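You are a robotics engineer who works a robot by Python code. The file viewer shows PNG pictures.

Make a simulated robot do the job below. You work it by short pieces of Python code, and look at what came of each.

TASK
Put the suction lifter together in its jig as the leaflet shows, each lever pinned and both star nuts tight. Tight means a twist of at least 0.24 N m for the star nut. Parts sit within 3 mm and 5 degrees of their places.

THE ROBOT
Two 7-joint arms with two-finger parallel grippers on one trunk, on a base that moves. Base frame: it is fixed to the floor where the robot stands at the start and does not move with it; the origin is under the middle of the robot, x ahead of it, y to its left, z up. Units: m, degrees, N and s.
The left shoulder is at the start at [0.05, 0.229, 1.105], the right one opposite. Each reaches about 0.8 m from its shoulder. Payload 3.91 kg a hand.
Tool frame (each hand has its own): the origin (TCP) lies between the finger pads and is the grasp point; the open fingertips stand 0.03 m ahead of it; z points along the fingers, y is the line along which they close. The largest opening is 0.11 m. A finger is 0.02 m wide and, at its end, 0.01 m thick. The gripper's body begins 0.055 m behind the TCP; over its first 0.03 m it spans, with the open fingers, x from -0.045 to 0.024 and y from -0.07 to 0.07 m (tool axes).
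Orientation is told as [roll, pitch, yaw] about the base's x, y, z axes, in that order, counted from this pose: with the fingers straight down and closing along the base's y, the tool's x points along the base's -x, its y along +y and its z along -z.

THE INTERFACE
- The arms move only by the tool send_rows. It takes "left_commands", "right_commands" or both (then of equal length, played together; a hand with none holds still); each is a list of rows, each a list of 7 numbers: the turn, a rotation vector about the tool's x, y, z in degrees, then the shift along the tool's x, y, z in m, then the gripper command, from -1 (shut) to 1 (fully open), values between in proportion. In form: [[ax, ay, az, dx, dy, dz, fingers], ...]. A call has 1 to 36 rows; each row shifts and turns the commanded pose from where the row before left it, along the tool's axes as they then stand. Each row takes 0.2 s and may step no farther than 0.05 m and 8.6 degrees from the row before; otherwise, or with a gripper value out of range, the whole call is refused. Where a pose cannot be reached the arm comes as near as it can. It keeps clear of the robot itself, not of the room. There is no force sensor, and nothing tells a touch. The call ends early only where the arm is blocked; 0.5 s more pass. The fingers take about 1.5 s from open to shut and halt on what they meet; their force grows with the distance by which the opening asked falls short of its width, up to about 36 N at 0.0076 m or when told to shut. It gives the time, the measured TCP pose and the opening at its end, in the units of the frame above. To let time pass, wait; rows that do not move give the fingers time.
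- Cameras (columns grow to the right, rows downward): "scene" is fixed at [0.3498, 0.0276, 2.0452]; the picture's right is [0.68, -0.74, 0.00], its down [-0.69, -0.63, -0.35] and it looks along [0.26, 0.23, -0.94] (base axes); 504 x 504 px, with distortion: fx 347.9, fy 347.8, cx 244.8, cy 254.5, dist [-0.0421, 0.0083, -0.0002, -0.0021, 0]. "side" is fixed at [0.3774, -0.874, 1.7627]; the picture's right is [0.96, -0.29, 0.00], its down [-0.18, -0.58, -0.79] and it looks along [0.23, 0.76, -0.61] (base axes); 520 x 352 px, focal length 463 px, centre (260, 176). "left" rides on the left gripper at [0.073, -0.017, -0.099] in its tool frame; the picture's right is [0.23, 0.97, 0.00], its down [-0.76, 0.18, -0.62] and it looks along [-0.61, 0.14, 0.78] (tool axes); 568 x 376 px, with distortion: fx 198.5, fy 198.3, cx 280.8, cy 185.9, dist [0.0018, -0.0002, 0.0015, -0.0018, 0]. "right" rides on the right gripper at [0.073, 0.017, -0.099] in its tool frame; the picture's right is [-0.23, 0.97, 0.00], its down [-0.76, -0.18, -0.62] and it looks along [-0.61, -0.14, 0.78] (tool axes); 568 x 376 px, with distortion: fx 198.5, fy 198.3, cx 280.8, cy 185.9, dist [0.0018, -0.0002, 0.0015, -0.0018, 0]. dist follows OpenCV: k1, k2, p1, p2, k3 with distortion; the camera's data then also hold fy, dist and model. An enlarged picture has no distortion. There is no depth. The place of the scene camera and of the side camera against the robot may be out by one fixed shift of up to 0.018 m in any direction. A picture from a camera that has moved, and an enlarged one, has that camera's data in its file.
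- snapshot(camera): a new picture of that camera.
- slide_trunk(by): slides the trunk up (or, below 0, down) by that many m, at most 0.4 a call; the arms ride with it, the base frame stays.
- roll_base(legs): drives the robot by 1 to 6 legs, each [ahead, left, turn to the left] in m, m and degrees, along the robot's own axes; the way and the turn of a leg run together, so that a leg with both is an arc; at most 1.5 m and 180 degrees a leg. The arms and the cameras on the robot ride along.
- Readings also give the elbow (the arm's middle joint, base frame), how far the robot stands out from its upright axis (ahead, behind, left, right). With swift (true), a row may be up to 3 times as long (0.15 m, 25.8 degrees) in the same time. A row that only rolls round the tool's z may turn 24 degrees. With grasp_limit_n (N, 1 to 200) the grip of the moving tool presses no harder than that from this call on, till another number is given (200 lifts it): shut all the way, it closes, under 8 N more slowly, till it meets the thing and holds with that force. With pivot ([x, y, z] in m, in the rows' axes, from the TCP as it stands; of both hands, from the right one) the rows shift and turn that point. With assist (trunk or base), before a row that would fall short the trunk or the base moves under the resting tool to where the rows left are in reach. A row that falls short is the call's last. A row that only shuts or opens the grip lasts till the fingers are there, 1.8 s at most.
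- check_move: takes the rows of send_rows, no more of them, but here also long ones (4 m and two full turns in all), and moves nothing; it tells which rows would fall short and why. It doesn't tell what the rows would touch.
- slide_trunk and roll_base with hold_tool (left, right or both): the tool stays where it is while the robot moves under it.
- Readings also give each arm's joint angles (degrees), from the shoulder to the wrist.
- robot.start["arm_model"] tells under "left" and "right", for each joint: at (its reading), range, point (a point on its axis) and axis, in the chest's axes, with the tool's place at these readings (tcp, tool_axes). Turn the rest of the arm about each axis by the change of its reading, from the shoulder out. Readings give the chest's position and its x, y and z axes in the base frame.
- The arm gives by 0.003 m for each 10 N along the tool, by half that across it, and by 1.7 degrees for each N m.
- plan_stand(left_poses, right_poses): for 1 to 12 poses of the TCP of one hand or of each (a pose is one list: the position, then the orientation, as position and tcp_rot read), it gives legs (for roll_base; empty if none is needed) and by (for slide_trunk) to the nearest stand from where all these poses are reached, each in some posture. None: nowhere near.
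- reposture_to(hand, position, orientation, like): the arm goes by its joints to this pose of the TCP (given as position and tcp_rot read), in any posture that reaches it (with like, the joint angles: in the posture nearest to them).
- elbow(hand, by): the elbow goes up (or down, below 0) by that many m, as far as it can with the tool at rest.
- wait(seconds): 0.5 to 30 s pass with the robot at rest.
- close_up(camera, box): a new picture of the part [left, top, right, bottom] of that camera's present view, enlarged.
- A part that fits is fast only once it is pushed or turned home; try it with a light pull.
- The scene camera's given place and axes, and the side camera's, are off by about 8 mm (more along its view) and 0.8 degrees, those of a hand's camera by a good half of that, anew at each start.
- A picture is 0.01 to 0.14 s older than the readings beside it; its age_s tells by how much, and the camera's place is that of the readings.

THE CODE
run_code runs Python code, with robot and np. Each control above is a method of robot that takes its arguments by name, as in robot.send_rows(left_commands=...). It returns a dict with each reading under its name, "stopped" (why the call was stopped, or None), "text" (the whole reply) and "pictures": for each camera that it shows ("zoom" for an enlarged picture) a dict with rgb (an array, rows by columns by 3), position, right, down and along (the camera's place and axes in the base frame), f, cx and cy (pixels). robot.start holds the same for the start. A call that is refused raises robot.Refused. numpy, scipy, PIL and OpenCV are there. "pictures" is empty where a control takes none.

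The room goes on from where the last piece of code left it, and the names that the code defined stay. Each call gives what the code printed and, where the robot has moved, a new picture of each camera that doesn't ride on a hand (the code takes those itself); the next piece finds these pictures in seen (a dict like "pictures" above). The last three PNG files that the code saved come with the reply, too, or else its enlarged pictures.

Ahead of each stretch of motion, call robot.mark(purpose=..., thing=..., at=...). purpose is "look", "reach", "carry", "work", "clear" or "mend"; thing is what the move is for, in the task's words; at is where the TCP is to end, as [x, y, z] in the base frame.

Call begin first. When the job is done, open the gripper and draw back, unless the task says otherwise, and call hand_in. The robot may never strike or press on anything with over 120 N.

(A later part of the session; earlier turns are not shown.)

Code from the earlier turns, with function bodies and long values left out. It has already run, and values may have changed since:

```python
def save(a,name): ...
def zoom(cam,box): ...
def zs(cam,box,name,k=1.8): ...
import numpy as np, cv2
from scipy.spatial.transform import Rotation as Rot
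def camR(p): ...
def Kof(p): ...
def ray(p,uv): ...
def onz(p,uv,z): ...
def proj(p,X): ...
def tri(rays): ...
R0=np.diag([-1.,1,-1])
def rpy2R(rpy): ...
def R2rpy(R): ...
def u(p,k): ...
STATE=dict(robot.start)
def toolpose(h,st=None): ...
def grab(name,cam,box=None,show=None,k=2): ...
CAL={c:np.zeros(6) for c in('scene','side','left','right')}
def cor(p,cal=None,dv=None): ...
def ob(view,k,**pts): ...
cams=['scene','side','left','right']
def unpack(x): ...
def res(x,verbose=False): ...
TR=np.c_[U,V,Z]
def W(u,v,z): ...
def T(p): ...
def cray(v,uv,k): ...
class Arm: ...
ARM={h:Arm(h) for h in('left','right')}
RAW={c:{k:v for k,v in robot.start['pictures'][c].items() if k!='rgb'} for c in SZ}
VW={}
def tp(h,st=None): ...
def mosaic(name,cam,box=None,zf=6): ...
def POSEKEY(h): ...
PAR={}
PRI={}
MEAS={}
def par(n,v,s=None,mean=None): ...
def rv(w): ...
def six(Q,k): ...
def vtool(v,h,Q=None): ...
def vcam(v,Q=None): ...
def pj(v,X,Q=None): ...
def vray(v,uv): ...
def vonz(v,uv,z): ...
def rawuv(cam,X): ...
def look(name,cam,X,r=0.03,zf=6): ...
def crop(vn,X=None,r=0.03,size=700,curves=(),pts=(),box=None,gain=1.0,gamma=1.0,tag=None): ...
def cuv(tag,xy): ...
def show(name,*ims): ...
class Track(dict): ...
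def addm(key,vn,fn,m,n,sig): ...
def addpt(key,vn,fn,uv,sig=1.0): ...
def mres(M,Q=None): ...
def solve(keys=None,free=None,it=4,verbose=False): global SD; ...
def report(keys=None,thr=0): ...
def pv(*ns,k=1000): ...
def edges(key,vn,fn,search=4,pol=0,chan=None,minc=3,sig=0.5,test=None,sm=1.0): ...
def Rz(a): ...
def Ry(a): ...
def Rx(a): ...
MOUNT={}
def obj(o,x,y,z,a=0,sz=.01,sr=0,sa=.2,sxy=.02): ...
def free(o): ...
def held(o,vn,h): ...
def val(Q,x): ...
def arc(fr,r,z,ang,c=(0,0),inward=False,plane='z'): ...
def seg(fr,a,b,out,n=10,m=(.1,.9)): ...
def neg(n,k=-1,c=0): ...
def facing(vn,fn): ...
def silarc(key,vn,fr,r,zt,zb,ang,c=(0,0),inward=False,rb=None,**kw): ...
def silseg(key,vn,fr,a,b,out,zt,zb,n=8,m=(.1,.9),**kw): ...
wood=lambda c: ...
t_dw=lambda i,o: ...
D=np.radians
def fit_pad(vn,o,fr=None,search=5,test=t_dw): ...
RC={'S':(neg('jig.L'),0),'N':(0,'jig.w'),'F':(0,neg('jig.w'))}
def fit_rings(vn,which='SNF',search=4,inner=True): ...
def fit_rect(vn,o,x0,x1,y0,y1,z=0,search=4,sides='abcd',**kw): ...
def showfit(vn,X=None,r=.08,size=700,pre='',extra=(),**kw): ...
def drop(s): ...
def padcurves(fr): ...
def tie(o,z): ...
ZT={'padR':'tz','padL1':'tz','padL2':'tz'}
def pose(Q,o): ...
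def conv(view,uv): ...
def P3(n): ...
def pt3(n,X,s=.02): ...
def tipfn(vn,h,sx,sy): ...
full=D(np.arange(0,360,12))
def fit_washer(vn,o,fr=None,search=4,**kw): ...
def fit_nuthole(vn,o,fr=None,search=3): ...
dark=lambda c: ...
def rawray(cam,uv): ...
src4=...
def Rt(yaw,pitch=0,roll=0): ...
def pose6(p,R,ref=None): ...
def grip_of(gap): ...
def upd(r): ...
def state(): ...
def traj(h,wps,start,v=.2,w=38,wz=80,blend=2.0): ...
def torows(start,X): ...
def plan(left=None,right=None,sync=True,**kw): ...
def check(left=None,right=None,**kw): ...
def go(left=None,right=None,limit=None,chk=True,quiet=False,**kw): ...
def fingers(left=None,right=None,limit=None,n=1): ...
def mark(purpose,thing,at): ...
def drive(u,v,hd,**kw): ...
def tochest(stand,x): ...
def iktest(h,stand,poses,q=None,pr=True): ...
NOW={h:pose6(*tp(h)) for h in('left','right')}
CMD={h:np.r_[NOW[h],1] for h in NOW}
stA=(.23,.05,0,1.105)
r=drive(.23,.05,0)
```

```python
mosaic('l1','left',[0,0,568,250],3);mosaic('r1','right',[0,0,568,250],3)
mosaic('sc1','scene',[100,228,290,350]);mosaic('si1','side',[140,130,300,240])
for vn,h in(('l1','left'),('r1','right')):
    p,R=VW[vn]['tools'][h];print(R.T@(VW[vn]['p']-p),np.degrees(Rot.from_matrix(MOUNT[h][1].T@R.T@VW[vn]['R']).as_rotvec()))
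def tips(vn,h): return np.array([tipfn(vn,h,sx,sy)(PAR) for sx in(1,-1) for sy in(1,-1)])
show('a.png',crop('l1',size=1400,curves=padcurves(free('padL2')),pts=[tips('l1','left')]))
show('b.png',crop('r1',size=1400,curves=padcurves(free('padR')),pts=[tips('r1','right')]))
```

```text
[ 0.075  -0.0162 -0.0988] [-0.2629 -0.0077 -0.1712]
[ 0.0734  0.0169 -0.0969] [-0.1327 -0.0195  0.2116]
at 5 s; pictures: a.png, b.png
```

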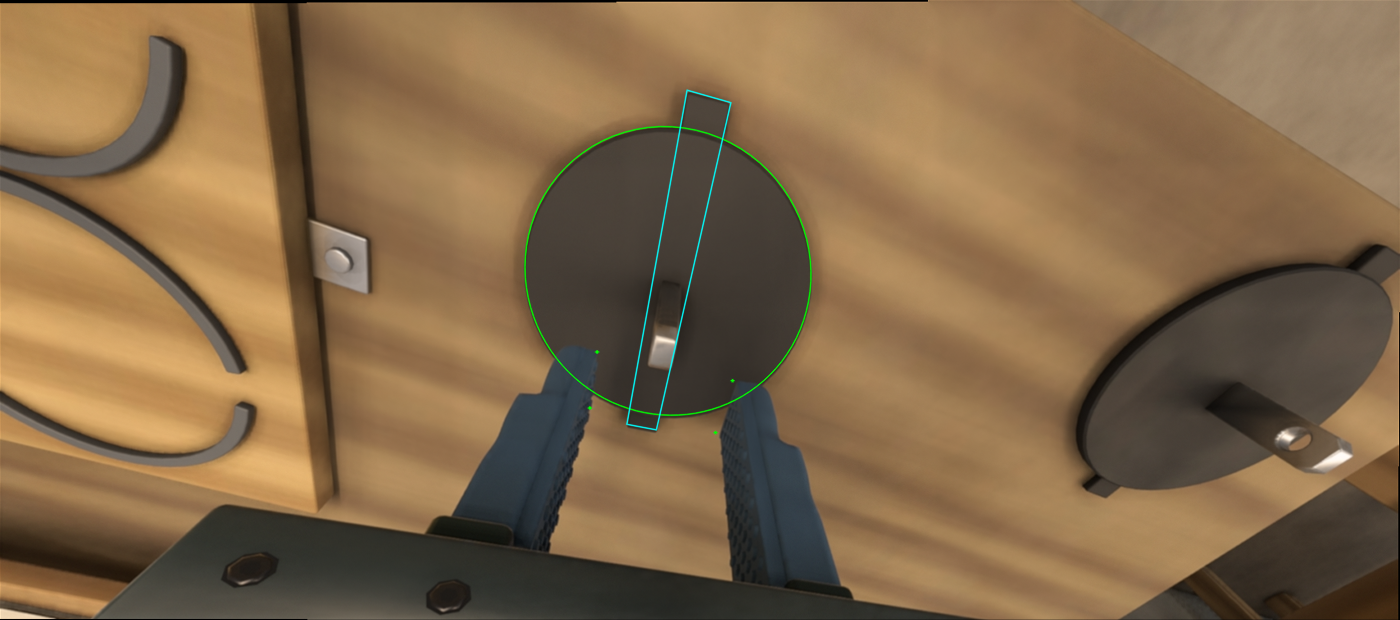

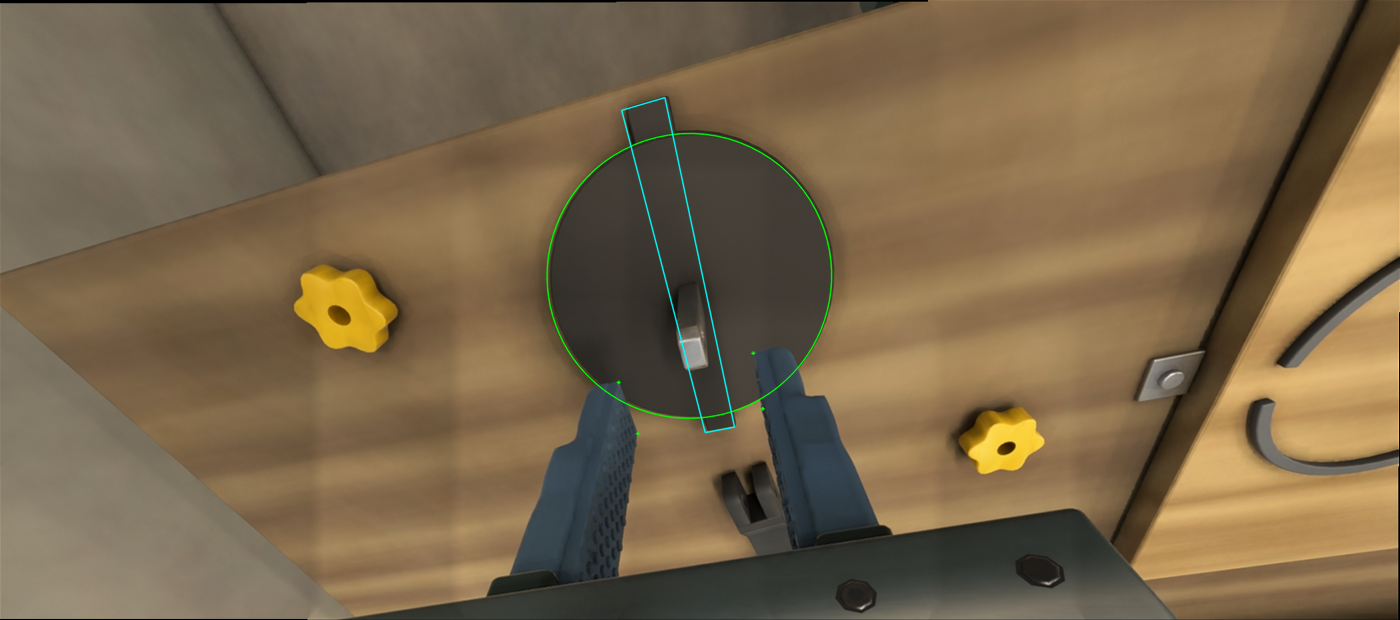

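```python
def mk_mount(s):
    az=D(13.02);ti=D(38.5);al=np.array([-np.sin(ti)*np.cos(az),s*np.sin(ti)*np.sin(az),np.cos(ti)]);ri=np.array([s*np.sin(az),np.cos(az),0])
    return np.array([.0734,-s*.017,-.0986]),np.c_[ri,np.cross(al,ri),al]
MOUNT={'left':mk_mount(1),'right':mk_mount(-1)}
def cam2tool(h,p,R): S=R@MOUNT[h][1].T;return p-S@MOUNT[h][0],S
READ={}
for vn,v in VW.items():
    for h in('left','right'): READ[v['key'][h]]=v['tools'][h]
PIC={VW[vn]['key'][VW[vn]['cam']]:cam2tool(VW[vn]['cam'],VW[vn]['p'],VW[vn]['R']) for vn in('l0','r0','l1','r1')}
for vn,v in VW.items():
    for h in('left','right'):
        v['tools'][h]=PIC[v['key'][h]]
        for i in range(6): PRI[v['key'][h]+str(i)]=(0,D(.15) if i<3 else .0007)
for rep,se in enumerate((10,6,3,3)):
    for vn in('l1','r1','sc1','si1'):
        for o in('padR','padL1','padL2'): fit_pad(vn,o,search=se)
        fit_rings(vn,search=min(se,5))
        fit_rect(vn,'jig','jig.x0','jig.x1','jig.y0','jig.y1',search=min(se,5),pol=-1,test=lambda i,o:wood(i)&(i[:,0]>150)&(o[:,0]>o[:,2]*1.2))
        if vn=='r1':
            for o in('nut1','nut2'): fit_nuthole(vn,o,search=se)
    solve(it=3)
report([k for k in MEAS if 'click' not in k],thr=.5)
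def calrep():
    for c in cams: print(c,np.degrees(six(PAR,c)[:3]),six(PAR,c)[3:]*1000,[round(SD.get(c+str(i),0)*1000,1) for i in range(6)])
def poserep(keys=None):
    for k in (keys or PIC):
        d=six(PAR,k);print(k,'est-pic',np.round(d[3:]*1000,1),np.round(np.degrees(d[:3]),2),'read-pic',np.round((READ[k][0]-PIC[k][0])*1000,1),np.round(np.degrees(Rot.from_matrix(READ[k][1]@PIC[k][1].T).as_rotvec()),2))
calrep();poserep()
pv('tz','jig.x','jig.y','jig.z','jig.a','jig.L','jig.w','ring.ro','ring.ri','ring.h','pad.r','pad.rb','pad.h','pad.th','pad.tw','pad.tl','fg.x','fg.y','fg.z')
for o in('padR','padL1','padL2'): pv(o+'.x',o+'.y',o+'.a')
show('a.png',showfit('l1',[.536,.27,.838],.035,600),crop('l1',tips('l1','left').mean(0),.03,600,pts=[tips('l1','left')],gamma=.7))
r=robot.snapshot(camera='left');print(r['text'],r['taken'],T(r['pictures']['left']['position'])-VW['l1']['p'])
```

```text
sc0:padL2:tab1-1 5 med 0.70 mean 0.69
   si0:padL1:discb 35 med 0.61 mean -0.52
   si0:padL2:discb 9 med 0.57 mean -0.50
   l0:padR:tab11 5 med 0.58 mean 0.51
   l0:ringiSt 14 med 1.29 mean -1.51
   l1:padL2:tab-11 5 med 0.72 mean -0.87
   r1:padR:tab-1-1 5 med 1.93 mean -2.00
scene [ 0.6455 -0.2272  0.1545] [ 0.9185 11.6376  2.9967] [np.float64(0.9), np.float64(0.6), np.float64(0.9), np.float64(0.8), np.float64(1.2), np.float64(1.4)]
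side [-0.1887 -0.4746  0.1492] [-5.2911 10.6835 -0.0883] [np.float64(0.4), np.float64(0.8), np.float64(0.6), np.float64(1.3), np.float64(1.0), np.float64(1.5)]
left [ 0.4154 -0.1831 -0.066 ] [7.8041 0.0612 2.2636] [np.float64(1.8), np.float64(1.8), np.float64(1.0), np.float64(0.3), np.float64(0.6), np.float64(1.1)]
right [-0.305  -0.2841  0.1996] [-1.0584 -1.4444 -1.2578] [np.float64(1.8), np.float64(1.8), np.float64(1.0), np.float64(0.3), np.float64(0.6), np.float64(1.1)]
left@0.00_ est-pic [ 0.1 -0.1  0.5] [-0.01 -0.02  0.05] read-pic [ 0.2 -0.1  0.7] [-0.03 -0.06  0.03]
right@0.00_ est-pic [0.1 0.4 0.2] [-0.02 -0.04 -0.  ] read-pic [0.4 0.1 0.1] [ 0.05 -0.01  0.01]
left@5.10_ est-pic [-0.1 -0.1 -1.3] [-0.13  0.08 -0.07] read-pic [ 1.4 -0.6 -0.5] [ 0.02  0.22 -0.1 ]
right@5.10_ est-pic [ 0.1 -0.2  0.6] [-0.11 -0.02  0.05] read-pic [-0.2  0.3  1.5] [-0.04  0.17  0.19]
tz=817.26(1.25) jig.x=601.55(0.70) jig.y=207.10(0.44) jig.z=833.62(1.24) jig.a=89.89(0.05) jig.L=225.62(0.26) jig.w=67.16(0.08) ring.ro=65.79(0.08) ring.ri=59.54(0.08) ring.h=4.72(0.11) pad.r=59.07(0.08) pad.rb=59.15(0.07) pad.h=5.89(0.09) pad.th=4.09(0.08) pad.tw=7.69(0.03) pad.tl=69.20(0.08) fg.x=9.56(0.08) fg.y=0.13(0.39) fg.z=29.84(0.90)
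padR.x=510.25(0.71) padR.y=-323.99(0.54) padR.a=-0.11(0.06)
padL1.x=518.38(0.90) padL1.y=694.27(0.87) padL1.a=-1.35(0.09)
padL2.x=568.18(0.77) padL2.y=434.17(0.61) padL2.a=8.01(0.06)
taken  [0. 0. 0.]
at 5 s; pictures: a.png
```

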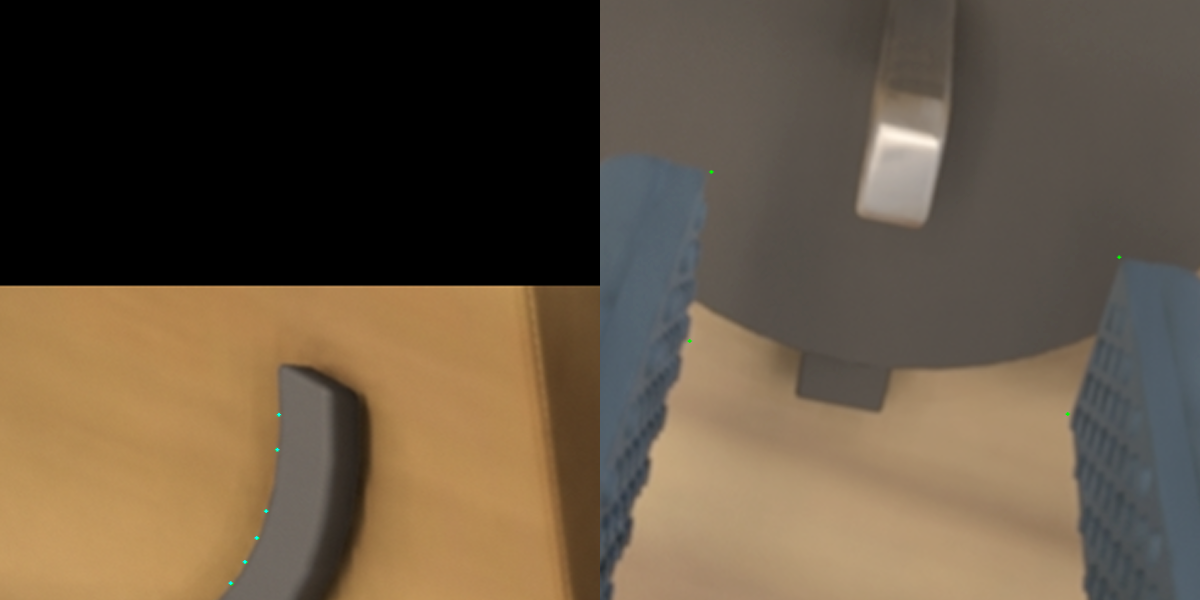

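```python
for (sx,sy,xy) in((1,-1,(107,171)),(1,1,(523,259)),(-1,1,(471,414))): addpt('tip:l1%d%d'%(sx,sy),'l1',tipfn('l1','left',sx,sy),cuv('l1',xy),0.7)
solve(it=2);pv('fg.x','fg.y','fg.z','tz','jig.z');poserep()
def est(h):
    k=POSEKEY(h);p,R=PIC[k];d=six(PAR,k);return p+d[3:],rv(d[:3])@R
def useest(*hs):
    for h in hs: NOW[h]=pose6(*est(h),ref=CMD[h][3])
def upd(r):
    for k,v in r.items():
        if k not in('pictures','text'): STATE[k]=v
    for h in('left','right'):
        k=POSEKEY(h);READ[k]=tp(h);s=robot.snapshot(camera=h)['pictures'][h];PIC[k]=cam2tool(h,T(s['position']),TR.T@camR(s))
        dp=(READ[k][0]-PIC[k][0])*.35;dr=Rot.from_matrix(READ[k][1]@PIC[k][1].T).as_rotvec()*.35
        for i in range(6): par(k+str(i),np.r_[dr,dp][i],D(.12) if i<3 else .0006)
        useest(h)
def tp(h,st=None):
    return TR.T@np.array(STATE[h+'_position'],float),TR.T@rpy2R(STATE[h+'_tcp_rot'])
_mosaic=mosaic
def mosaic(name,cam,box=None,zf=6):
    v=_mosaic(name,cam,box,zf)
    for h in('left','right'): v['tools'][h]=PIC[v['key'][h]]
    if cam in MOUNT:
        e=np.linalg.norm(cam2tool(cam,v['p'],v['R'])[0]-v['tools'][cam][0])
        if e>2e-4: print('camera pose changed',e)
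        v['tools'][cam]=cam2tool(cam,v['p'],v['R'])
    return v
def xyz(o): return pose(PAR,o)[0]
def yaw(o): return np.degrees(PAR[o+'.a'])
useest('left','right')
a=xyz('padL2');b=xyz('padR');mark('reach','pad',[a[0],a[1],.866])
go(left=[[a[0],a[1],.866,yaw('padL2'),0,0,grip_of(.03)]],right=[[b[0],b[1],.866,yaw('padR'),0,0,grip_of(.03)]],v=.12)
fingers(left=-1,right=-1);state()
mosaic('l2','left',[130,0,430,230],3);mosaic('r2','right',[130,0,430,230],3)
show('a.png',crop('l2',size=600,curves=padcurves(free('padL2')),gamma=.8),crop('r2',size=600,curves=padcurves(free('padR')),gamma=.8))
```

```text
fg.x=9.64(0.05) fg.y=0.66(0.16) fg.z=30.12(0.88) tz=818.28(1.04) jig.z=834.63(1.03)
left@0.00_ est-pic [ 0.1 -0.1  0.4] [-0.01 -0.02  0.04] read-pic [ 0.2 -0.1  0.7] [-0.03 -0.06  0.03]
right@0.00_ est-pic [0.1 0.2 0.1] [-0.03 -0.04 -0.01] read-pic [0.4 0.1 0.1] [ 0.05 -0.01  0.01]
left@5.10_ est-pic [-0.1  0.1 -1.2] [-0.13  0.08 -0.08] read-pic [ 1.4 -0.6 -0.5] [ 0.02  0.22 -0.1 ]
right@5.10_ est-pic [ 0.1 -0.1  0.6] [-0.1  -0.03  0.04] read-pic [-0.2  0.3  1.5] [-0.04  0.17  0.19]
5 rows: every row is in reach
left [0.5657 0.4327 0.8661] [8.3 0.2 0.3] err [-1.8 -1.4  0.1] [0.3 0.2 0.3] gap 0.0300 [93.6, 88.7, -103.6, 123.8, -95.5, 82.1, -135.8] elb [0.32 0.59 1.1 ]
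right [ 0.5088 -0.3236  0.8657] [-0.4  0.1  0. ] err [-0.7  0.1 -0.3] [-0.3  0.1  0. ] gap 0.0298 [90.7, 97.4, -101.7, 134.3, -97.8, 82.3, -142.6] elb [ 0.26 -0.49  1.1 ]
t 6.6 base [0.236 0.055] -0.3 chest z 1.1063 stopped None
gaps 0.0078 0.0077 t 7.3 None
left [0.5655 0.4327 0.8662] [8.2 0.3 0.1] err [-2.  -1.4  0.2] [0.2 0.3 0.1] gap 0.0078 [93.6, 88.7, -103.6, 123.8, -95.4, 82.0, -135.9] elb [0.32 0.59 1.1 ]
right [ 0.5082 -0.3238  0.8671] [-0.4  0.   0. ] err [-1.3 -0.1  1.1] [-0.3  0.   0. ] gap 0.0077 [90.6, 97.6, -101.7, 134.4, -97.8, 82.2, -142.7] elb [ 0.26 -0.49  1.1 ]
t 7.3 base [0.236 0.055] -0.3 chest z 1.1063 stopped None
at 7 s; pictures: scene, side, a.png
```

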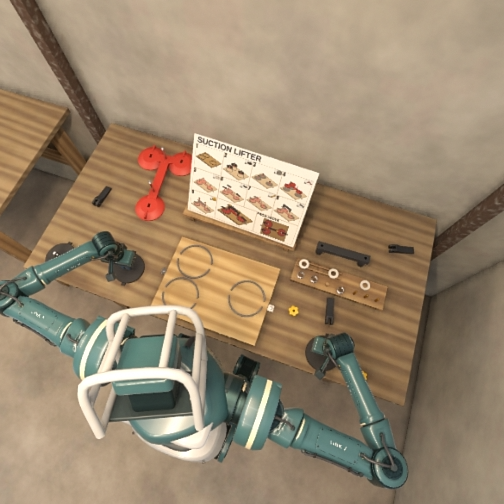

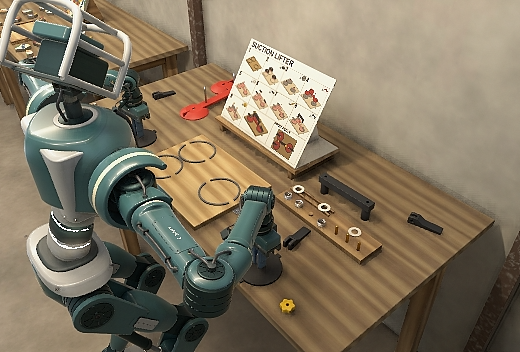

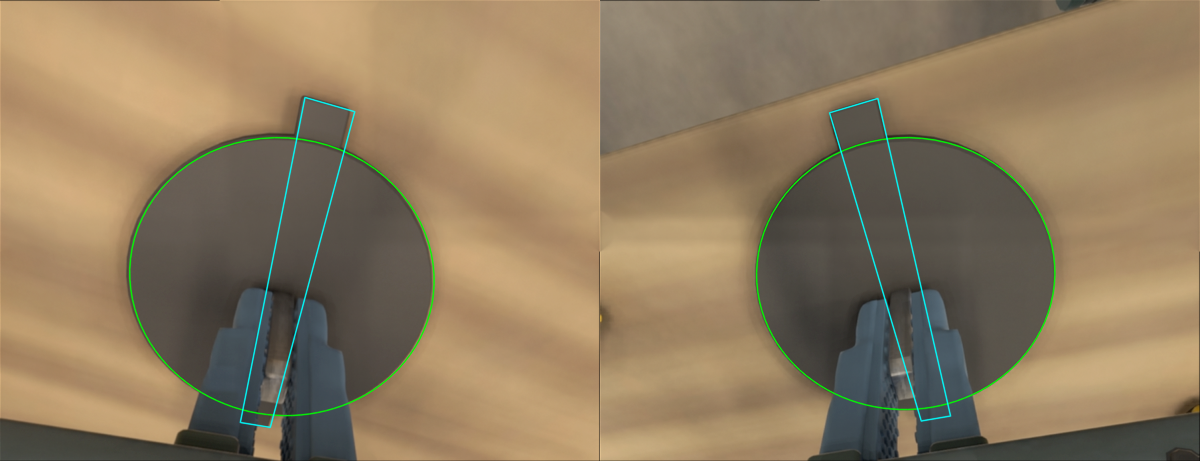

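```python
def holdobj(o,h,X,a,sr=.02,s=.002):
    p,R=est(h);R=R@R0;q=R.T@(np.array(X)-p);e=Rot.from_matrix(R.T@Rz(D(a))).as_euler('ZYX')
    obj(o,*q,np.degrees(e[0]),sz=s,sr=sr,sxy=s,sa=.05);par(o+'.ry',e[1],sr);par(o+'.rx',e[2],sr)
def tool_for(o,X,a,ref=0,ry=0,rx=0):
    q,S=pose(PAR,o);R=Rz(D(a))@Ry(D(ry))@Rx(D(rx))@S.T;return pose6(np.array(X)-R@q,R@R0,ref)
def heldnow(o,h):
    p,R=est(h);q,S=pose(PAR,o);R=R@R0;return pose6(p+R@q,R@S@R0,NOW[h][3])
def ring(w):
    p,R=pose(PAR,'jig');return p+R@np.array([val(PAR,RC[w][0]),val(PAR,RC[w][1]),0])
holdobj('hA','left',xyz('padL2'),yaw('padL2'));holdobj('hB','right',xyz('padR'),yaw('padR'))
for se in(10,5,3):
    fit_pad('l2','hA',held('hA','l2','left'),se);fit_pad('r2','hB',held('hB','r2','right'),se)
    solve([k for k in MEAS if ':hA' in k or ':hB' in k],free=lambda n:n[:2] in('hA','hB'))
for o in('hA','hB'): pv(*[o+'.'+t for t in('x','y','z','a','rx','ry')])
a=tool_for('hA',ring('F')+[0,0,.02],yaw('jig'),90);b=tool_for('hB',ring('S')+[0,0,.02],yaw('jig')-180,-90);print(a,b)
a[4:]=0;b[4:]=0
mark('carry','pad',a)
go(left=[[None,None,.92,None,0,0],[a[0],a[1],.925,a[3]],list(a)],right=[[None,None,.92,None,0,0],[b[0],b[1],.925,b[3]],list(b)])
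mosaic('l3','left',[0,0,568,250],3);mosaic('r3','right',[0,0,568,250],3)
def ringcurves():
    a=np.linspace(0,2*np.pi,90);return [ring(w)+np.c_[PAR['ring.ro']*np.cos(a),PAR['ring.ro']*np.sin(a),0*a+PAR['ring.h']] for w in'SNF']
show('a.png',crop('l3',size=1100,curves=ringcurves()+padcurves(held('hA','l3','left'))))
show('b.png',crop('r3',size=1100,curves=ringcurves()+padcurves(held('hB','r3','right'))))
```

```text
hA.x=2.11(0.03) hA.y=-0.10(0.03) hA.z=-47.47(0.11) hA.a=-0.17(0.04) hA.rx=-0.01(0.14) hA.ry=-0.23(0.20)
hB.x=1.12(0.04) hB.y=-0.19(0.05) hB.z=-47.90(0.12) hB.a=0.35(0.06) hB.rx=0.19(0.16) hB.ry=0.39(0.19)
[ 0.6679  0.2051  0.9021 90.061   0.2298  0.0143] [  0.6008  -0.0169   0.9025 -90.4553  -0.3949  -0.1911]
16 rows: every row is in reach
left [0.6699 0.2057 0.9021] [90.2 -0.2  0.3] err [ 2.1  0.6 -0. ] [ 0.1 -0.2  0.3] gap 0.0078 [96.8, 41.2, -100.8, 107.6, -86.8, 82.8, -23.8] elb [0.53 0.47 1.13]
right [ 0.6019 -0.0176  0.9057] [-90.3  -0.   -0.2] err [ 1.2 -0.7  3.2] [ 0.2 -0.  -0.2] gap 0.0077 [96.3, 29.3, -98.4, 116.2, -87.3, 82.8, -3.8] elb [ 0.56 -0.31  1.13]
t 11.1 base [0.236 0.055] -0.3 chest z 1.1063 stopped None
at 11 s; pictures: scene, side, a.png, b.png
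```

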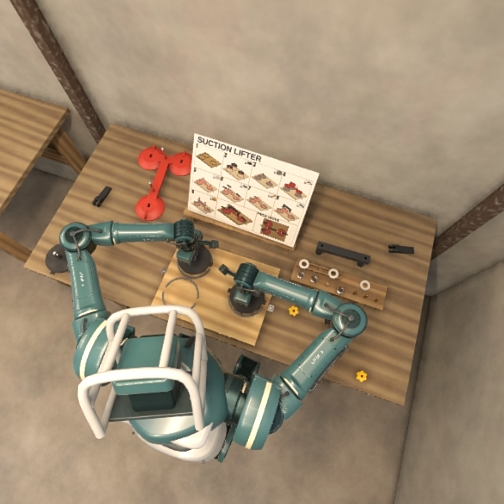

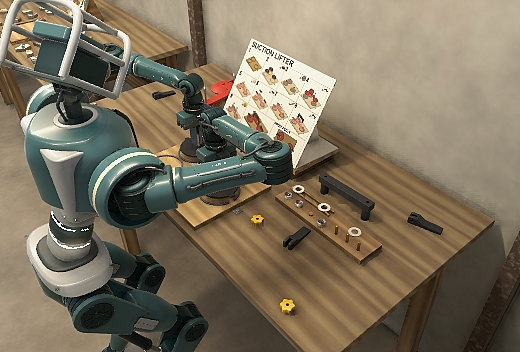

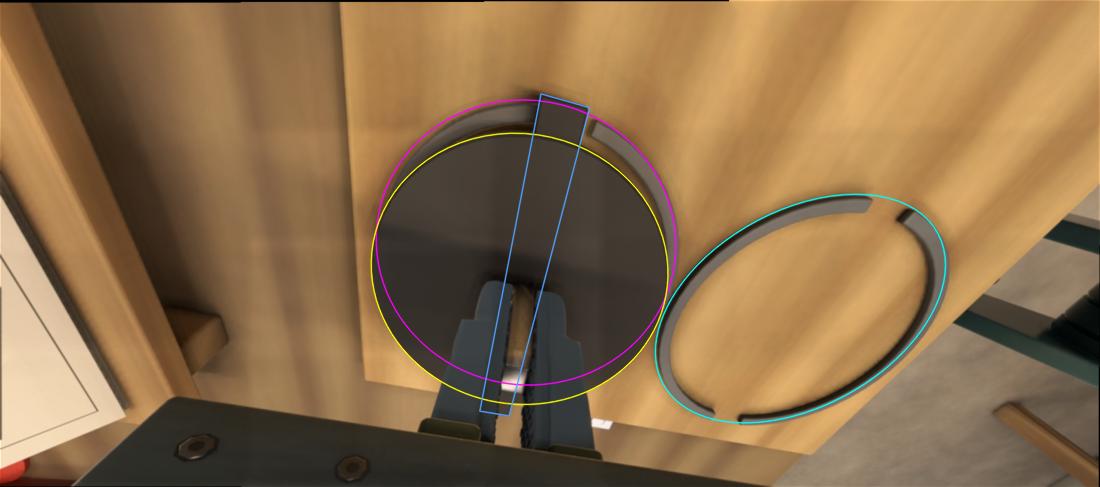

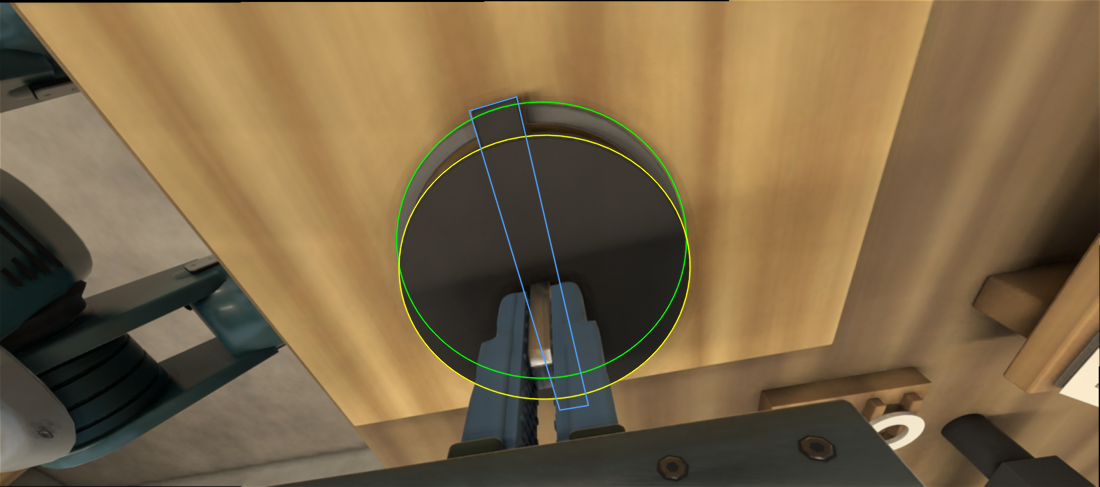

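```python
def fit_rings2(vn,w,a0,a1,search=4):
    ang=D(np.arange(a0,a1,3.));ang=ang[np.abs(np.sin(ang))>.26]
    return silarc(vn+':ringo2'+w,vn,free('jig'),'ring.ro','ring.h',0,ang,RC[w],search=search,pol=1,test=t_dw)
tj=lambda i,o:wood(i)&(i[:,0]>140)&(o[:,0]>o[:,2]*1.2)
def fit_jig(vn,se=4,**kw): return fit_rect(vn,'jig','jig.x0','jig.x1','jig.y0','jig.y1',search=se,pol=-1,test=tj,**kw)
for se in(8,4,3):
    fit_rings('l3','N',se);fit_rings2('l3','F',115,245,se);fit_rings2('r3','S',-65,65,se);fit_jig('l3',se);fit_jig('r3',se)
    fit_pad('l3','hA',held('hA','l3','left'),3);fit_pad('r3','hB',held('hB','r3','right'),3)
    solve(it=2)
report([k for k in MEAS if k[:2] in('l3','r3')],thr=.4);calrep();poserep(list(PIC)[-6:])
pv('tz','jig.x','jig.y','jig.z','jig.a','jig.L','jig.w','ring.ro','ring.ri','ring.h','pad.r')
useest('left','right')
print(heldnow('hA','left')-np.r_[ring('F'),yaw('jig'),0,0]);print(heldnow('hB','right')-np.r_[ring('S'),yaw('jig')-180,0,0])
show('a.png',showfit('l3',None,size=750),showfit('r3',None,size=750))
```

```text
r3:ringo2Sb 5 med 0.66 mean -0.48
   l3:hA:tab-11 5 med 0.63 mean 0.62
scene [ 0.6829 -0.2193  0.1345] [ 0.1079 13.1699  2.698 ] [np.float64(0.8), np.float64(0.5), np.float64(0.8), np.float64(0.7), np.float64(1.1), np.float64(1.3)]
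side [-0.192  -0.4791  0.135 ] [-6.4427  9.8371  0.1738] [np.float64(0.4), np.float64(0.7), np.float64(0.6), np.float64(1.1), np.float64(0.8), np.float64(1.4)]
left [ 0.4136 -0.2079 -0.0858] [ 7.9632 -0.1288  1.0561] [np.float64(1.4), np.float64(1.4), np.float64(0.9), np.float64(0.2), np.float64(0.5), np.float64(0.6)]
right [-0.3213 -0.3039  0.1919] [-1.0089 -1.6678 -2.5161] [np.float64(1.4), np.float64(1.4), np.float64(0.9), np.float64(0.3), np.float64(0.5), np.float64(0.6)]
left@6.60_ est-pic [-0.4 -0.2  0.2] [ 0.02 -0.02  0.  ] read-pic [-1.2 -0.4  0.6] [ 0.05 -0.06  0.01]
right@6.60_ est-pic [-0.2  0.5  0.2] [0.04 0.03 0.05] read-pic [-0.7  1.6  0.6] [0.12 0.09 0.15]
left@7.30_ est-pic [-0.4 -0.2  0.2] [-0.02  0.01 -0.02] read-pic [-1.2 -0.5  0.6] [-0.05  0.04 -0.06]
right@7.30_ est-pic [0.  0.2 0. ] [0.03 0.04 0.06] read-pic [0.1 0.7 0.1] [0.1  0.11 0.17]
left@11.10_ est-pic [ 1.4 -0.3 -0.2] [-0.03 -0.13 -0.06] read-pic [2.  0.1 1. ] [-0.05 -0.11 -0.14]
right@11.10_ est-pic [0.2 0.7 0.3] [-0.    0.01  0.02] read-pic [0.7 0.7 1.7] [ 0.02 -0.11  0.1 ]
tz=818.76(0.83) jig.x=600.20(0.33) jig.y=207.01(0.33) jig.z=835.06(0.83) jig.a=89.91(0.05) jig.L=225.36(0.22) jig.w=67.07(0.07) ring.ro=65.66(0.07) ring.ri=59.50(0.06) ring.h=4.85(0.09) pad.r=59.00(0.07)
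[ 0.0033  0.0006  0.0189  0.1021 -0.5438  0.2551]
[ 0.0018  0.0002  0.0223  0.2056  0.2234 -0.1682]
at 11 s; pictures: a.png
```

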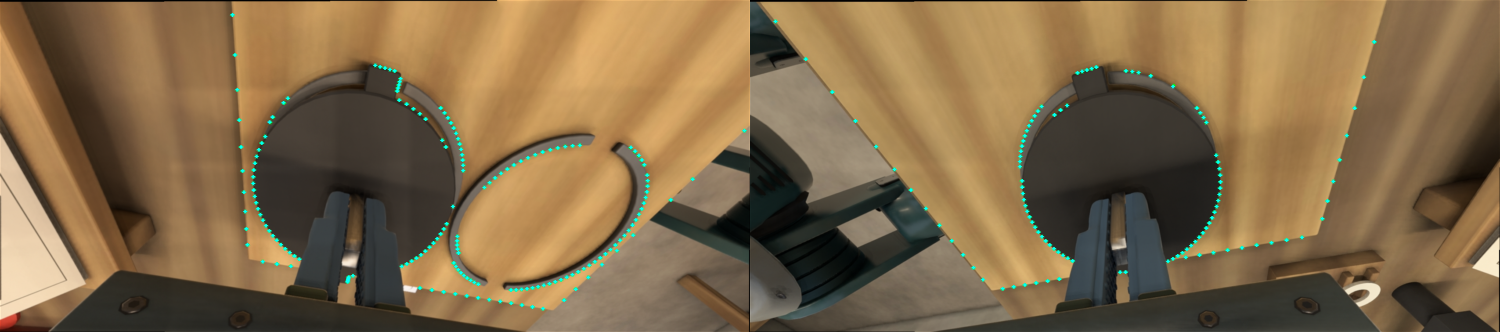

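```python
a=tool_for('hA',ring('F')+[0,0,.0075],yaw('jig'),90);b=tool_for('hB',ring('S')+[0,0,.0075],yaw('jig')-180,-90);print(a,b)
go(left=[list(a)],right=[list(b)],v=.05)
mosaic('l4','left',[100,0,568,250],3);mosaic('r4','right',[0,0,500,250],3)
def local(vns,objs=(),it=3):
    ks=[k for k in MEAS if MEAS[k]['v'] in vns];keys={VW[v]['key'][h] for v in vns for h in('left','right')}
    solve(ks,free=lambda n:n[:-1] in keys or n.split('.')[0] in objs,it=it)
for se in(8,4,3):
    fit_rings('l4','N',se);fit_rings2('l4','F',95,265,se);fit_rings2('r4','S',-85,85,se);fit_jig('l4',se);fit_jig('r4',se)
    local(['l4','r4'])
report([k for k in MEAS if k[:2] in('l4','r4')],thr=.4);poserep(list(PIC)[-2:])
useest('left','right');state()
print(heldnow('hA','left')-np.r_[ring('F'),yaw('jig'),0,0]);print(heldnow('hB','right')-np.r_[ring('S'),yaw('jig')-180,0,0])
show('a.png',crop('l4',ring('F'),.08,700,gamma=.7),crop('r4',ring('S'),.08,700,gamma=.7))
```

```text
[ 0.6671  0.2053  0.8901 90.0745  0.3264 -0.0764] [  0.6     -0.0172   0.8905 -90.4864  -0.2422  -0.0448]
4 rows: every row is in reach
left [0.6666 0.2072 0.8887] [90.2  0.2  0.1] err [-0.5  1.9 -1.3] [ 0.1 -0.1  0.2] gap 0.0078 [95.4, 41.9, -101.4, 108.7, -88.5, 81.1, -23.1] elb [0.53 0.47 1.12]
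right [ 0.5998 -0.0169  0.8881] [-90.1  -0.1  -0.1] err [-0.2  0.3 -2.5] [ 0.3  0.2 -0. ] gap 0.0077 [94.4, 29.0, -99.8, 116.4, -89.8, 81.5, -3.2] elb [ 0.57 -0.31  1.12]
t 12.4 base [0.236 0.055] -0.3 chest z 1.1063 stopped None
left@12.40_ est-pic [-0.3 -1.  -0.2] [-0.15 -0.13 -0.  ] read-pic [ 0.5 -0.6 -0.4] [-0.18  0.08 -0.02]
right@12.40_ est-pic [-0.   0.6  0.9] [ 0.04  0.04 -0.06] read-pic [-0.1  1.4  2. ] [ 0.09 -0.14  0.06]
left [0.6661 0.2064 0.8887] [90.2  0.3 -0. ] err [-1.   1.1 -1.4] [ 0.1 -0.1  0.1] gap 0.0078 [95.4, 41.9, -101.4, 108.7, -88.5, 81.1, -23.1] elb [0.53 0.47 1.12]
right [ 0.5998 -0.0169  0.8882] [-90.2  -0.   -0.2] err [-0.2  0.3 -2.3] [ 0.3  0.2 -0.1] gap 0.0077 [94.4, 29.0, -99.8, 116.4, -89.8, 81.5, -3.2] elb [ 0.57 -0.31  1.12]
t 12.4 base [0.236 0.055] -0.3 chest z 1.1063 stopped None
[-0.001   0.0011  0.0061  0.1379 -0.0597  0.0667]
[-0.0003  0.0005  0.0052  0.2681  0.1963 -0.1337]
at 12 s; pictures: scene, side, a.png
```

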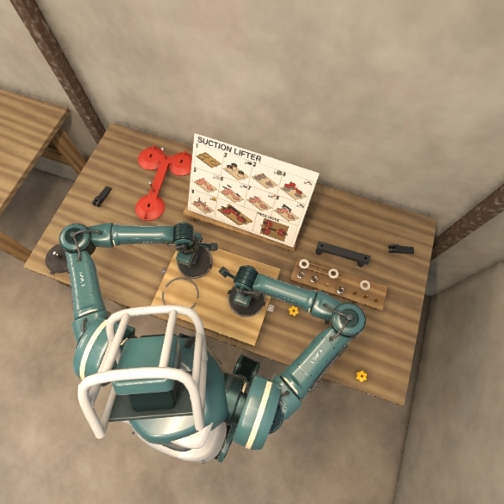

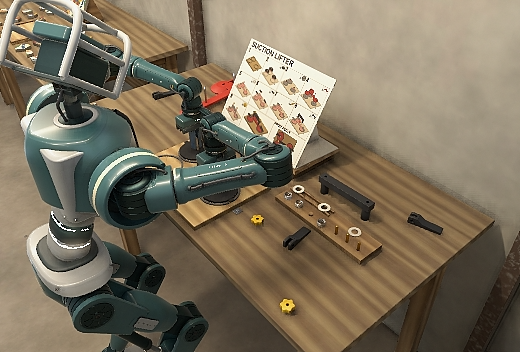

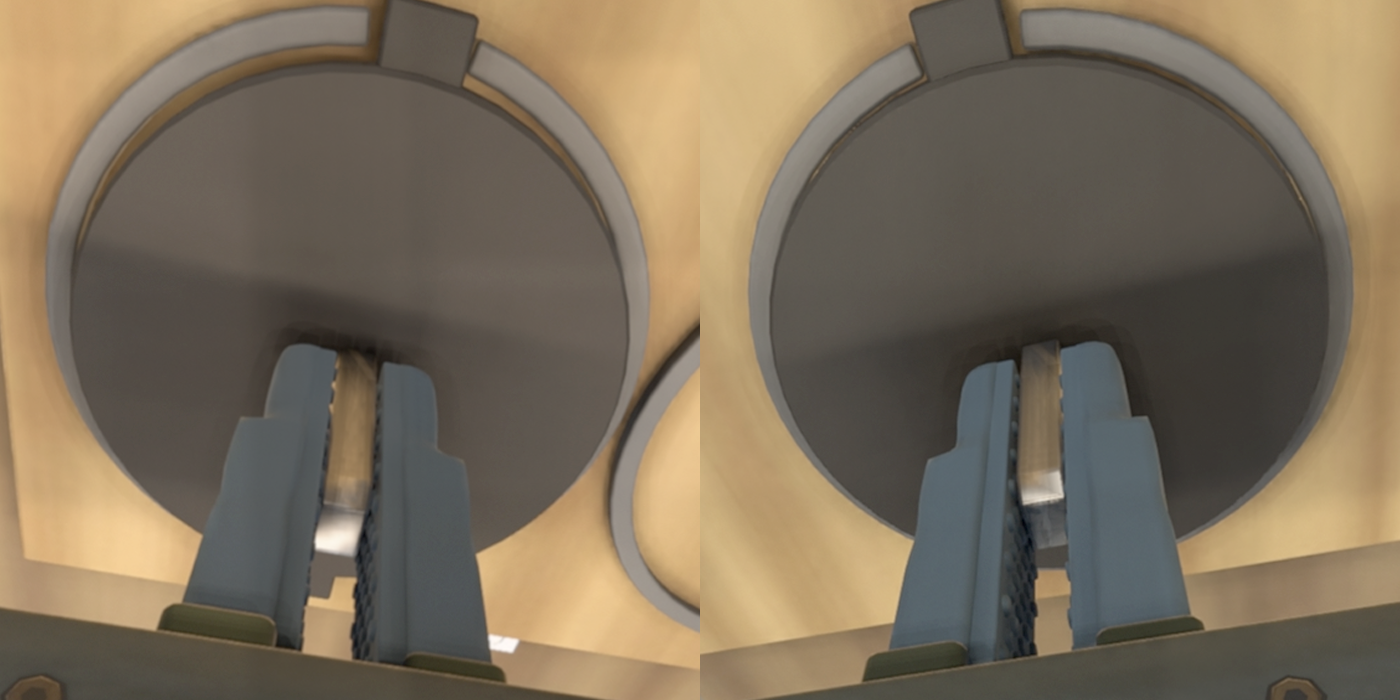

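```python
LOG=[]
_send=robot.send_rows
def send(**a):
    r=_send(**a);rel={}
    for h in('left','right'):
        p=np.zeros(3);R=np.eye(3)
        for row in a.get(h+'_commands',[]): p=p+R@np.array(row[3:6]);R=R@rv(D(row[:3]))
        rel[h]=(p,R)
    LOG.append(dict(t0=STATE['t'],t=r['t'],rel=rel,n=max(len(v) for k,v in a.items() if 'commands' in k),stopped=r['stopped']));return r
exec(src4[src4.index('def go('):src4.index('def mark(')].replace('robot.send_rows','send'))
a=tool_for('hA',ring('F')+[0,0,.0],yaw('jig'),90);b=tool_for('hB',ring('S')+[0,0,.0],yaw('jig')-180,-90)
go(left=[[a[0],a[1],NOW['left'][2]-.0005,*a[3:]],list(a)],right=[[b[0],b[1],NOW['right'][2],*b[3:]],list(b)],v=.015,blend=1)
mosaic('l5','left',[100,0,568,250],3);mosaic('r5','right',[0,0,500,250],3)
for se in(8,4,3):
    fit_rings('l5','N',se);fit_rings2('l5','F',95,265,se);fit_rings2('r5','S',-85,85,se);fit_jig('l5',se);fit_jig('r5',se)
    local(['l5','r5'])
poserep(list(PIC)[-2:]);useest('left','right');state()
print(heldnow('hA','left')-np.r_[ring('F'),yaw('jig'),0,0]);print(heldnow('hB','right')-np.r_[ring('S'),yaw('jig')-180,0,0])
show('a.png',crop('l5',ring('F'),.08,600,gamma=.7),crop('r5',ring('S'),.08,600,gamma=.7))
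```

```text
4 rows: every row is in reach
left [0.6667 0.2052 0.885 ] [89.7  0.4 -0.2] err [-0.4 -0.1  2.4] [-0.4  0.  -0.2] gap 0.0078 [94.9, 41.7, -101.6, 108.7, -89.3, 80.5, -23.3] elb [0.53 0.47 1.12]
right [ 0.5999 -0.018   0.8853] [-90.7  -0.3   0.1] err [-0.1 -0.7  2.3] [-0.2 -0.1  0.2] gap 0.0077 [94.2, 28.8, -100.2, 116.3, -90.4, 81.5, -2.6] elb [ 0.56 -0.31  1.12]
t 13.4 base [0.236 0.055] -0.3 chest z 1.1064 stopped None
left@13.40_ est-pic [-0.1 -0.  -0. ] [-0.08 -0.25 -0.08] read-pic [-0.1  0.4  1.4] [-0.07 -0.08 -0.3 ]
right@13.40_ est-pic [ 0.3  0.4 -0.1] [-0.08  0.12  0.04] read-pic [-0.1 -0.7  0.2] [-0.08  0.06  0.19]
left [0.6666 0.2051 0.8845] [89.7  0.4 -0.5] err [-0.4 -0.2  1.9] [-0.4  0.1 -0.4] gap 0.0078 [94.9, 41.7, -101.6, 108.7, -89.3, 80.5, -23.3] elb [0.53 0.47 1.12]
right [ 0.6002 -0.0174  0.8852] [-90.7  -0.4   0. ] err [ 0.2 -0.1  2.1] [-0.3 -0.2  0.1] gap 0.0077 [94.2, 28.8, -100.2, 116.3, -90.4, 81.5, -2.6] elb [ 0.56 -0.31  1.12]
t 13.4 base [0.236 0.055] -0.3 chest z 1.1064 stopped None
[-0.0001 -0.0003  0.0019 -0.3537  0.081  -0.3945]
[ 0.0002 -0.0003  0.0021 -0.2615 -0.1564  0.0822]
at 13 s; pictures: scene, side, a.png
```

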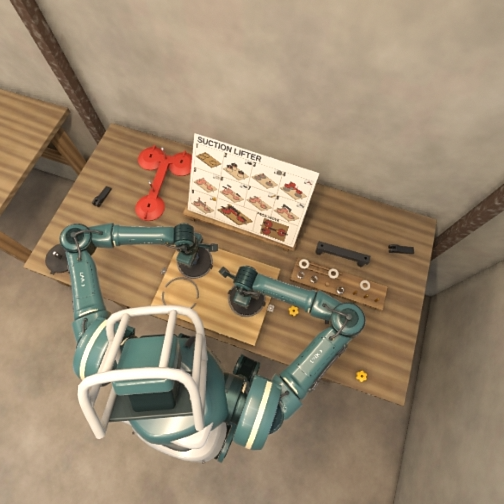

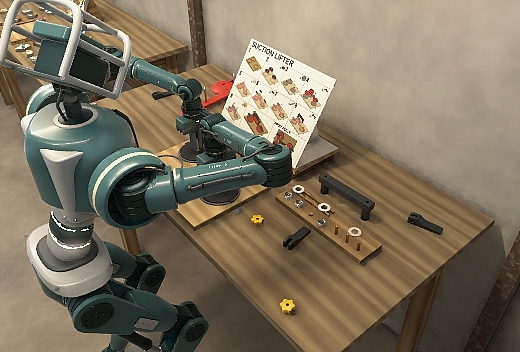

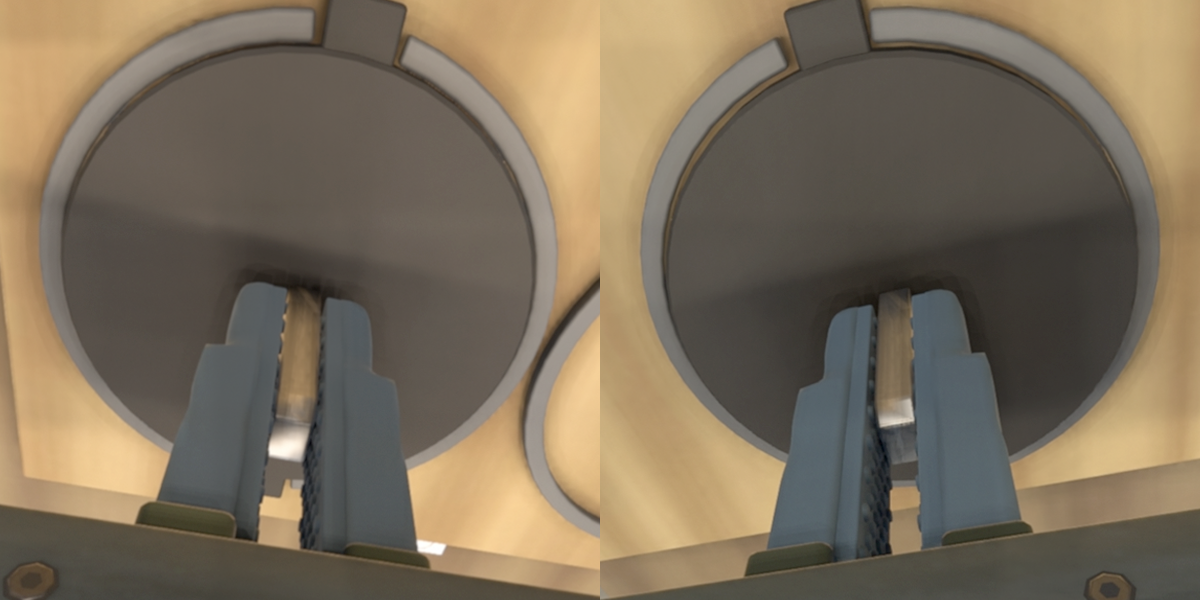

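```python
r=robot.wait(seconds=.5);upd(r)
mosaic('l6','left',[100,0,568,250],3);mosaic('r6','right',[0,0,500,250],3)
for se in(8,4,3):
    fit_rings('l6','N',se);fit_rings2('l6','F',95,265,se);fit_rings2('r6','S',-85,85,se);fit_jig('l6',se);fit_jig('r6',se)
    local(['l6','r6'])
poserep(list(PIC)[-2:]);useest('left','right');state()
print(heldnow('hA','left')-np.r_[ring('F'),yaw('jig'),0,0]);print(heldnow('hB','right')-np.r_[ring('S'),yaw('jig')-180,0,0])
show('a.png',np.zeros((8,8,3),np.uint8))
```

```text
left@13.90_ est-pic [-0.1 -0.2 -0.1] [-0.01 -0.14 -0.05] read-pic [-0.1  0.4  1.4] [ 0.04 -0.15 -0.1 ]
right@13.90_ est-pic [ 0.3  0.4 -0.1] [-0.07  0.12  0.04] read-pic [-0.1 -0.7  0.2] [-0.03  0.05  0.1 ]
left [0.6665 0.2049 0.8843] [89.7  0.3 -0.3] err [-0.5 -0.4  1.7] [-0.3  0.  -0.2] gap 0.0078 [94.9, 41.7, -101.6, 108.7, -89.2, 80.5, -23.3] elb [0.53 0.47 1.12]
right [ 0.6001 -0.0172  0.8851] [-90.8  -0.3   0. ] err [ 0.1 -0.   2.1] [-0.3 -0.1  0.1] gap 0.0077 [94.2, 28.8, -100.2, 116.3, -90.4, 81.4, -2.5] elb [ 0.56 -0.31  1.12]
t 13.9 base [0.236 0.055] -0.3 chest z 1.1063 stopped None
[-0.0003 -0.0004  0.0017 -0.3235  0.0226 -0.2164]
[ 0.0002 -0.0001  0.0021 -0.2724 -0.1063  0.0825]
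at 14 s; pictures: scene, side, a.png
```

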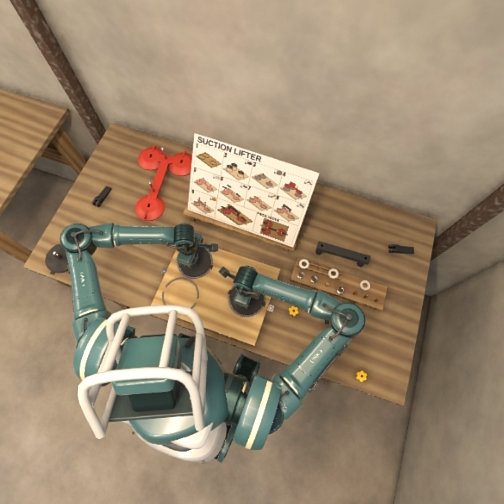

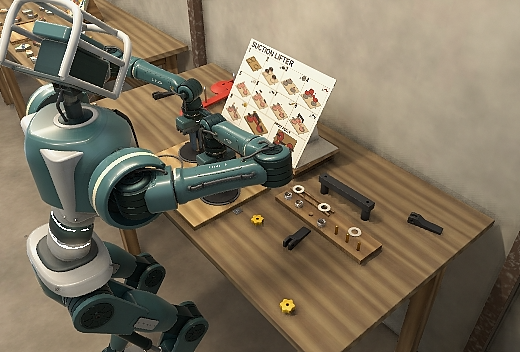

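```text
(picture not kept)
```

```python
def rel(h,du=0,dv=0,dz=0,da=0,g=None,sp=None): n=NOW[h];return [n[0]+du,n[1]+dv,n[2]+dz,n[3]+da,n[4],n[5],g,sp]
go(left=[rel('left',dz=-.002)],right=[rel('right',dz=-.0022)],v=.015,blend=1,chk=False,quiet=True)
mosaic('l6','left',[100,0,568,250],3);mosaic('r6','right',[0,0,500,250],3)
for se in(8,4,3):
    fit_rings('l6','N',se);fit_rings2('l6','F',95,265,se);fit_rings2('r6','S',-85,85,se);fit_jig('l6',se);fit_jig('r6',se)
    local(['l6','r6'])
poserep(list(PIC)[-2:]);useest('left','right');state()
print(heldnow('hA','left')-np.r_[ring('F'),yaw('jig'),0,0]);print(heldnow('hB','right')-np.r_[ring('S'),yaw('jig')-180,0,0])
show('a.png',np.zeros((8,8,3),np.uint8))
```

```text
left@14.40_ est-pic [ 0.4 -0.7 -0.6] [-0.13 -0.09 -0.1 ] read-pic [ 0.4 -0.2  1. ] [-0.11 -0.04 -0.17]
right@14.40_ est-pic [0.4 0.8 0.6] [-0.03  0.02  0.03] read-pic [-0.  -0.4  0.8] [-0.05  0.01  0.14]
left [0.6666 0.2049 0.8841] [89.8  0.3 -0.2] err [ 0.1 -0.   1.8] [ 0.  -0.   0.1] gap 0.0078 [94.8, 41.6, -101.6, 108.5, -89.1, 80.6, -23.4] elb [0.53 0.47 1.12]
right [ 0.6001 -0.0175  0.8848] [-90.8  -0.1  -0. ] err [-0.  -0.2  1.9] [-0.   0.3 -0.1] gap 0.0077 [94.1, 29.1, -100.1, 116.3, -90.4, 81.2, -2.7] elb [ 0.56 -0.31  1.12]
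t 14.4 base [0.236 0.055] -0.3 chest z 1.1046 stopped None
[-0.0004 -0.0004  0.0016 -0.3049 -0.0079 -0.0783]
[ 0.0001 -0.0001  0.0018 -0.3208  0.1709  0.0289]
at 14 s; pictures: scene, side, a.png
```

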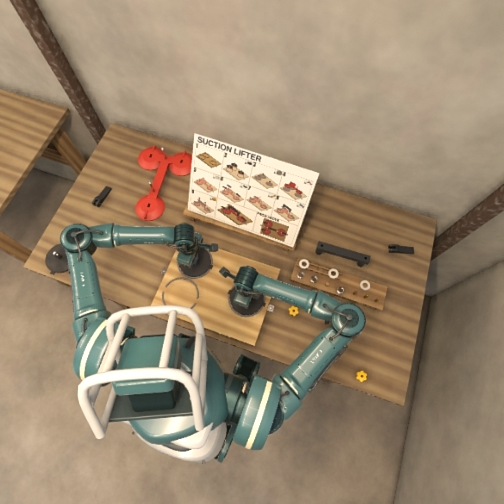

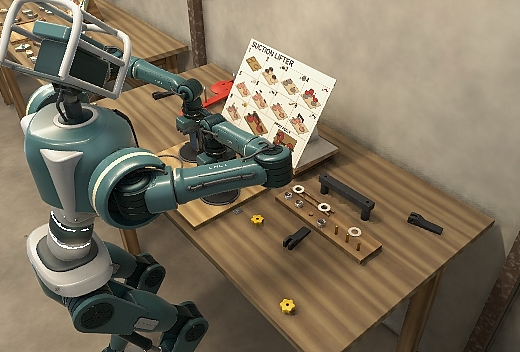

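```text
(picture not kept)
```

```python
par('sp.r',.0122,.001);par('sp.h',.0145,.002);par('rack.z',PAR['c_rackFR.z'],.003)
for o,vv in(('s1',-.174),('s2',-.224),('s3',-.324)):
    obj(o,PAR['c_peg.x'],vv,.833,sa=0);ZT[o]='rack.z'
def spcurves(fr):
    p,R=fr(PAR);a=np.linspace(0,2*np.pi,40);return [np.c_[PAR['sp.r']*np.cos(a),PAR['sp.r']*np.sin(a),0*a+z]@R.T+p for z in(.001,PAR['sp.h'])]
def fit_spring(vn,o,fr=None,se=4,ang=full): return silarc(vn+':'+o,vn,fr or free(o),'sp.r','sp.h',.001,ang,search=se,pol=1,chan=[.7,0,-.7],minc=2,sig=.8)
for se in(7,4,3):
    for o in('s1','s2','s3'):
        for vn in('sc0','si0'): fit_spring(vn,o,se=se)
    solve([k for k in MEAS if ':s1' in k or ':s2' in k or ':s3' in k],free=lambda n:n.split('.')[0] in('s1','s2','s3','sp','rack'))
pv('sp.r','sp.h','rack.z','c_rackFR.z',*[o+t for o in('s1','s2','s3') for t in('.x','.y')]);print(xyz('padL1'),yaw('padL1'))
show('a.png',*[showfit(vn,xyz(o)+[0,0,.007],.02,250,pre=':'+o,extra=spcurves(free(o))) for o in('s1','s2','s3') for vn in('sc0','si0')])
stA=(.236,.055,-.3,1.105)
iktest('right',stA,[[.746,-.174,.865,0],[.667,.206,.94,0],[.667,.206,.87,0],[.533,.206,.94,0],[.533,.206,.87,0]])
```

```text
sp.r=11.81(0.08) sp.h=13.94(0.29) rack.z=833.72(0.22) c_rackFR.z=833.09(0.00) s1.x=744.77(0.13) s1.y=-173.46(0.13) s2.x=744.69(0.13) s2.y=-223.66(0.12) s3.x=739.76(0.21) s3.y=-326.01(0.17)
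[0.517  0.6935 0.8188] -1.3190259116025562
right [ 0.746 -0.174  0.865  0.     0.     0.   ] e 0.0/0.0 [  89   43  -98   89  -90   81 -134] elb [ 0.52 -0.37  1.1 ]
right [0.667 0.206 0.94  0.    0.    0.   ] e 0.0/0.0 [  99  -14  -96   64  -79   86 -103] elb [ 0.58 -0.08  1.15]
right [0.667 0.206 0.87  0.    0.    0.   ] e 0.0/0.0 [  90  -15 -100   63  -85   81 -103] elb [ 0.58 -0.08  1.1 ]
right [0.533 0.206 0.94  0.    0.    0.   ] e 0.0/0.0 [102 -13 -95  91 -78  82 -78] elb [ 0.58 -0.09  1.17]
right [0.533 0.206 0.87  0.    0.    0.   ] e 0.0/0.0 [  95  -14 -102   91  -86   77  -77] elb [ 0.58 -0.08  1.12]
at 14 s; pictures: a.png
```

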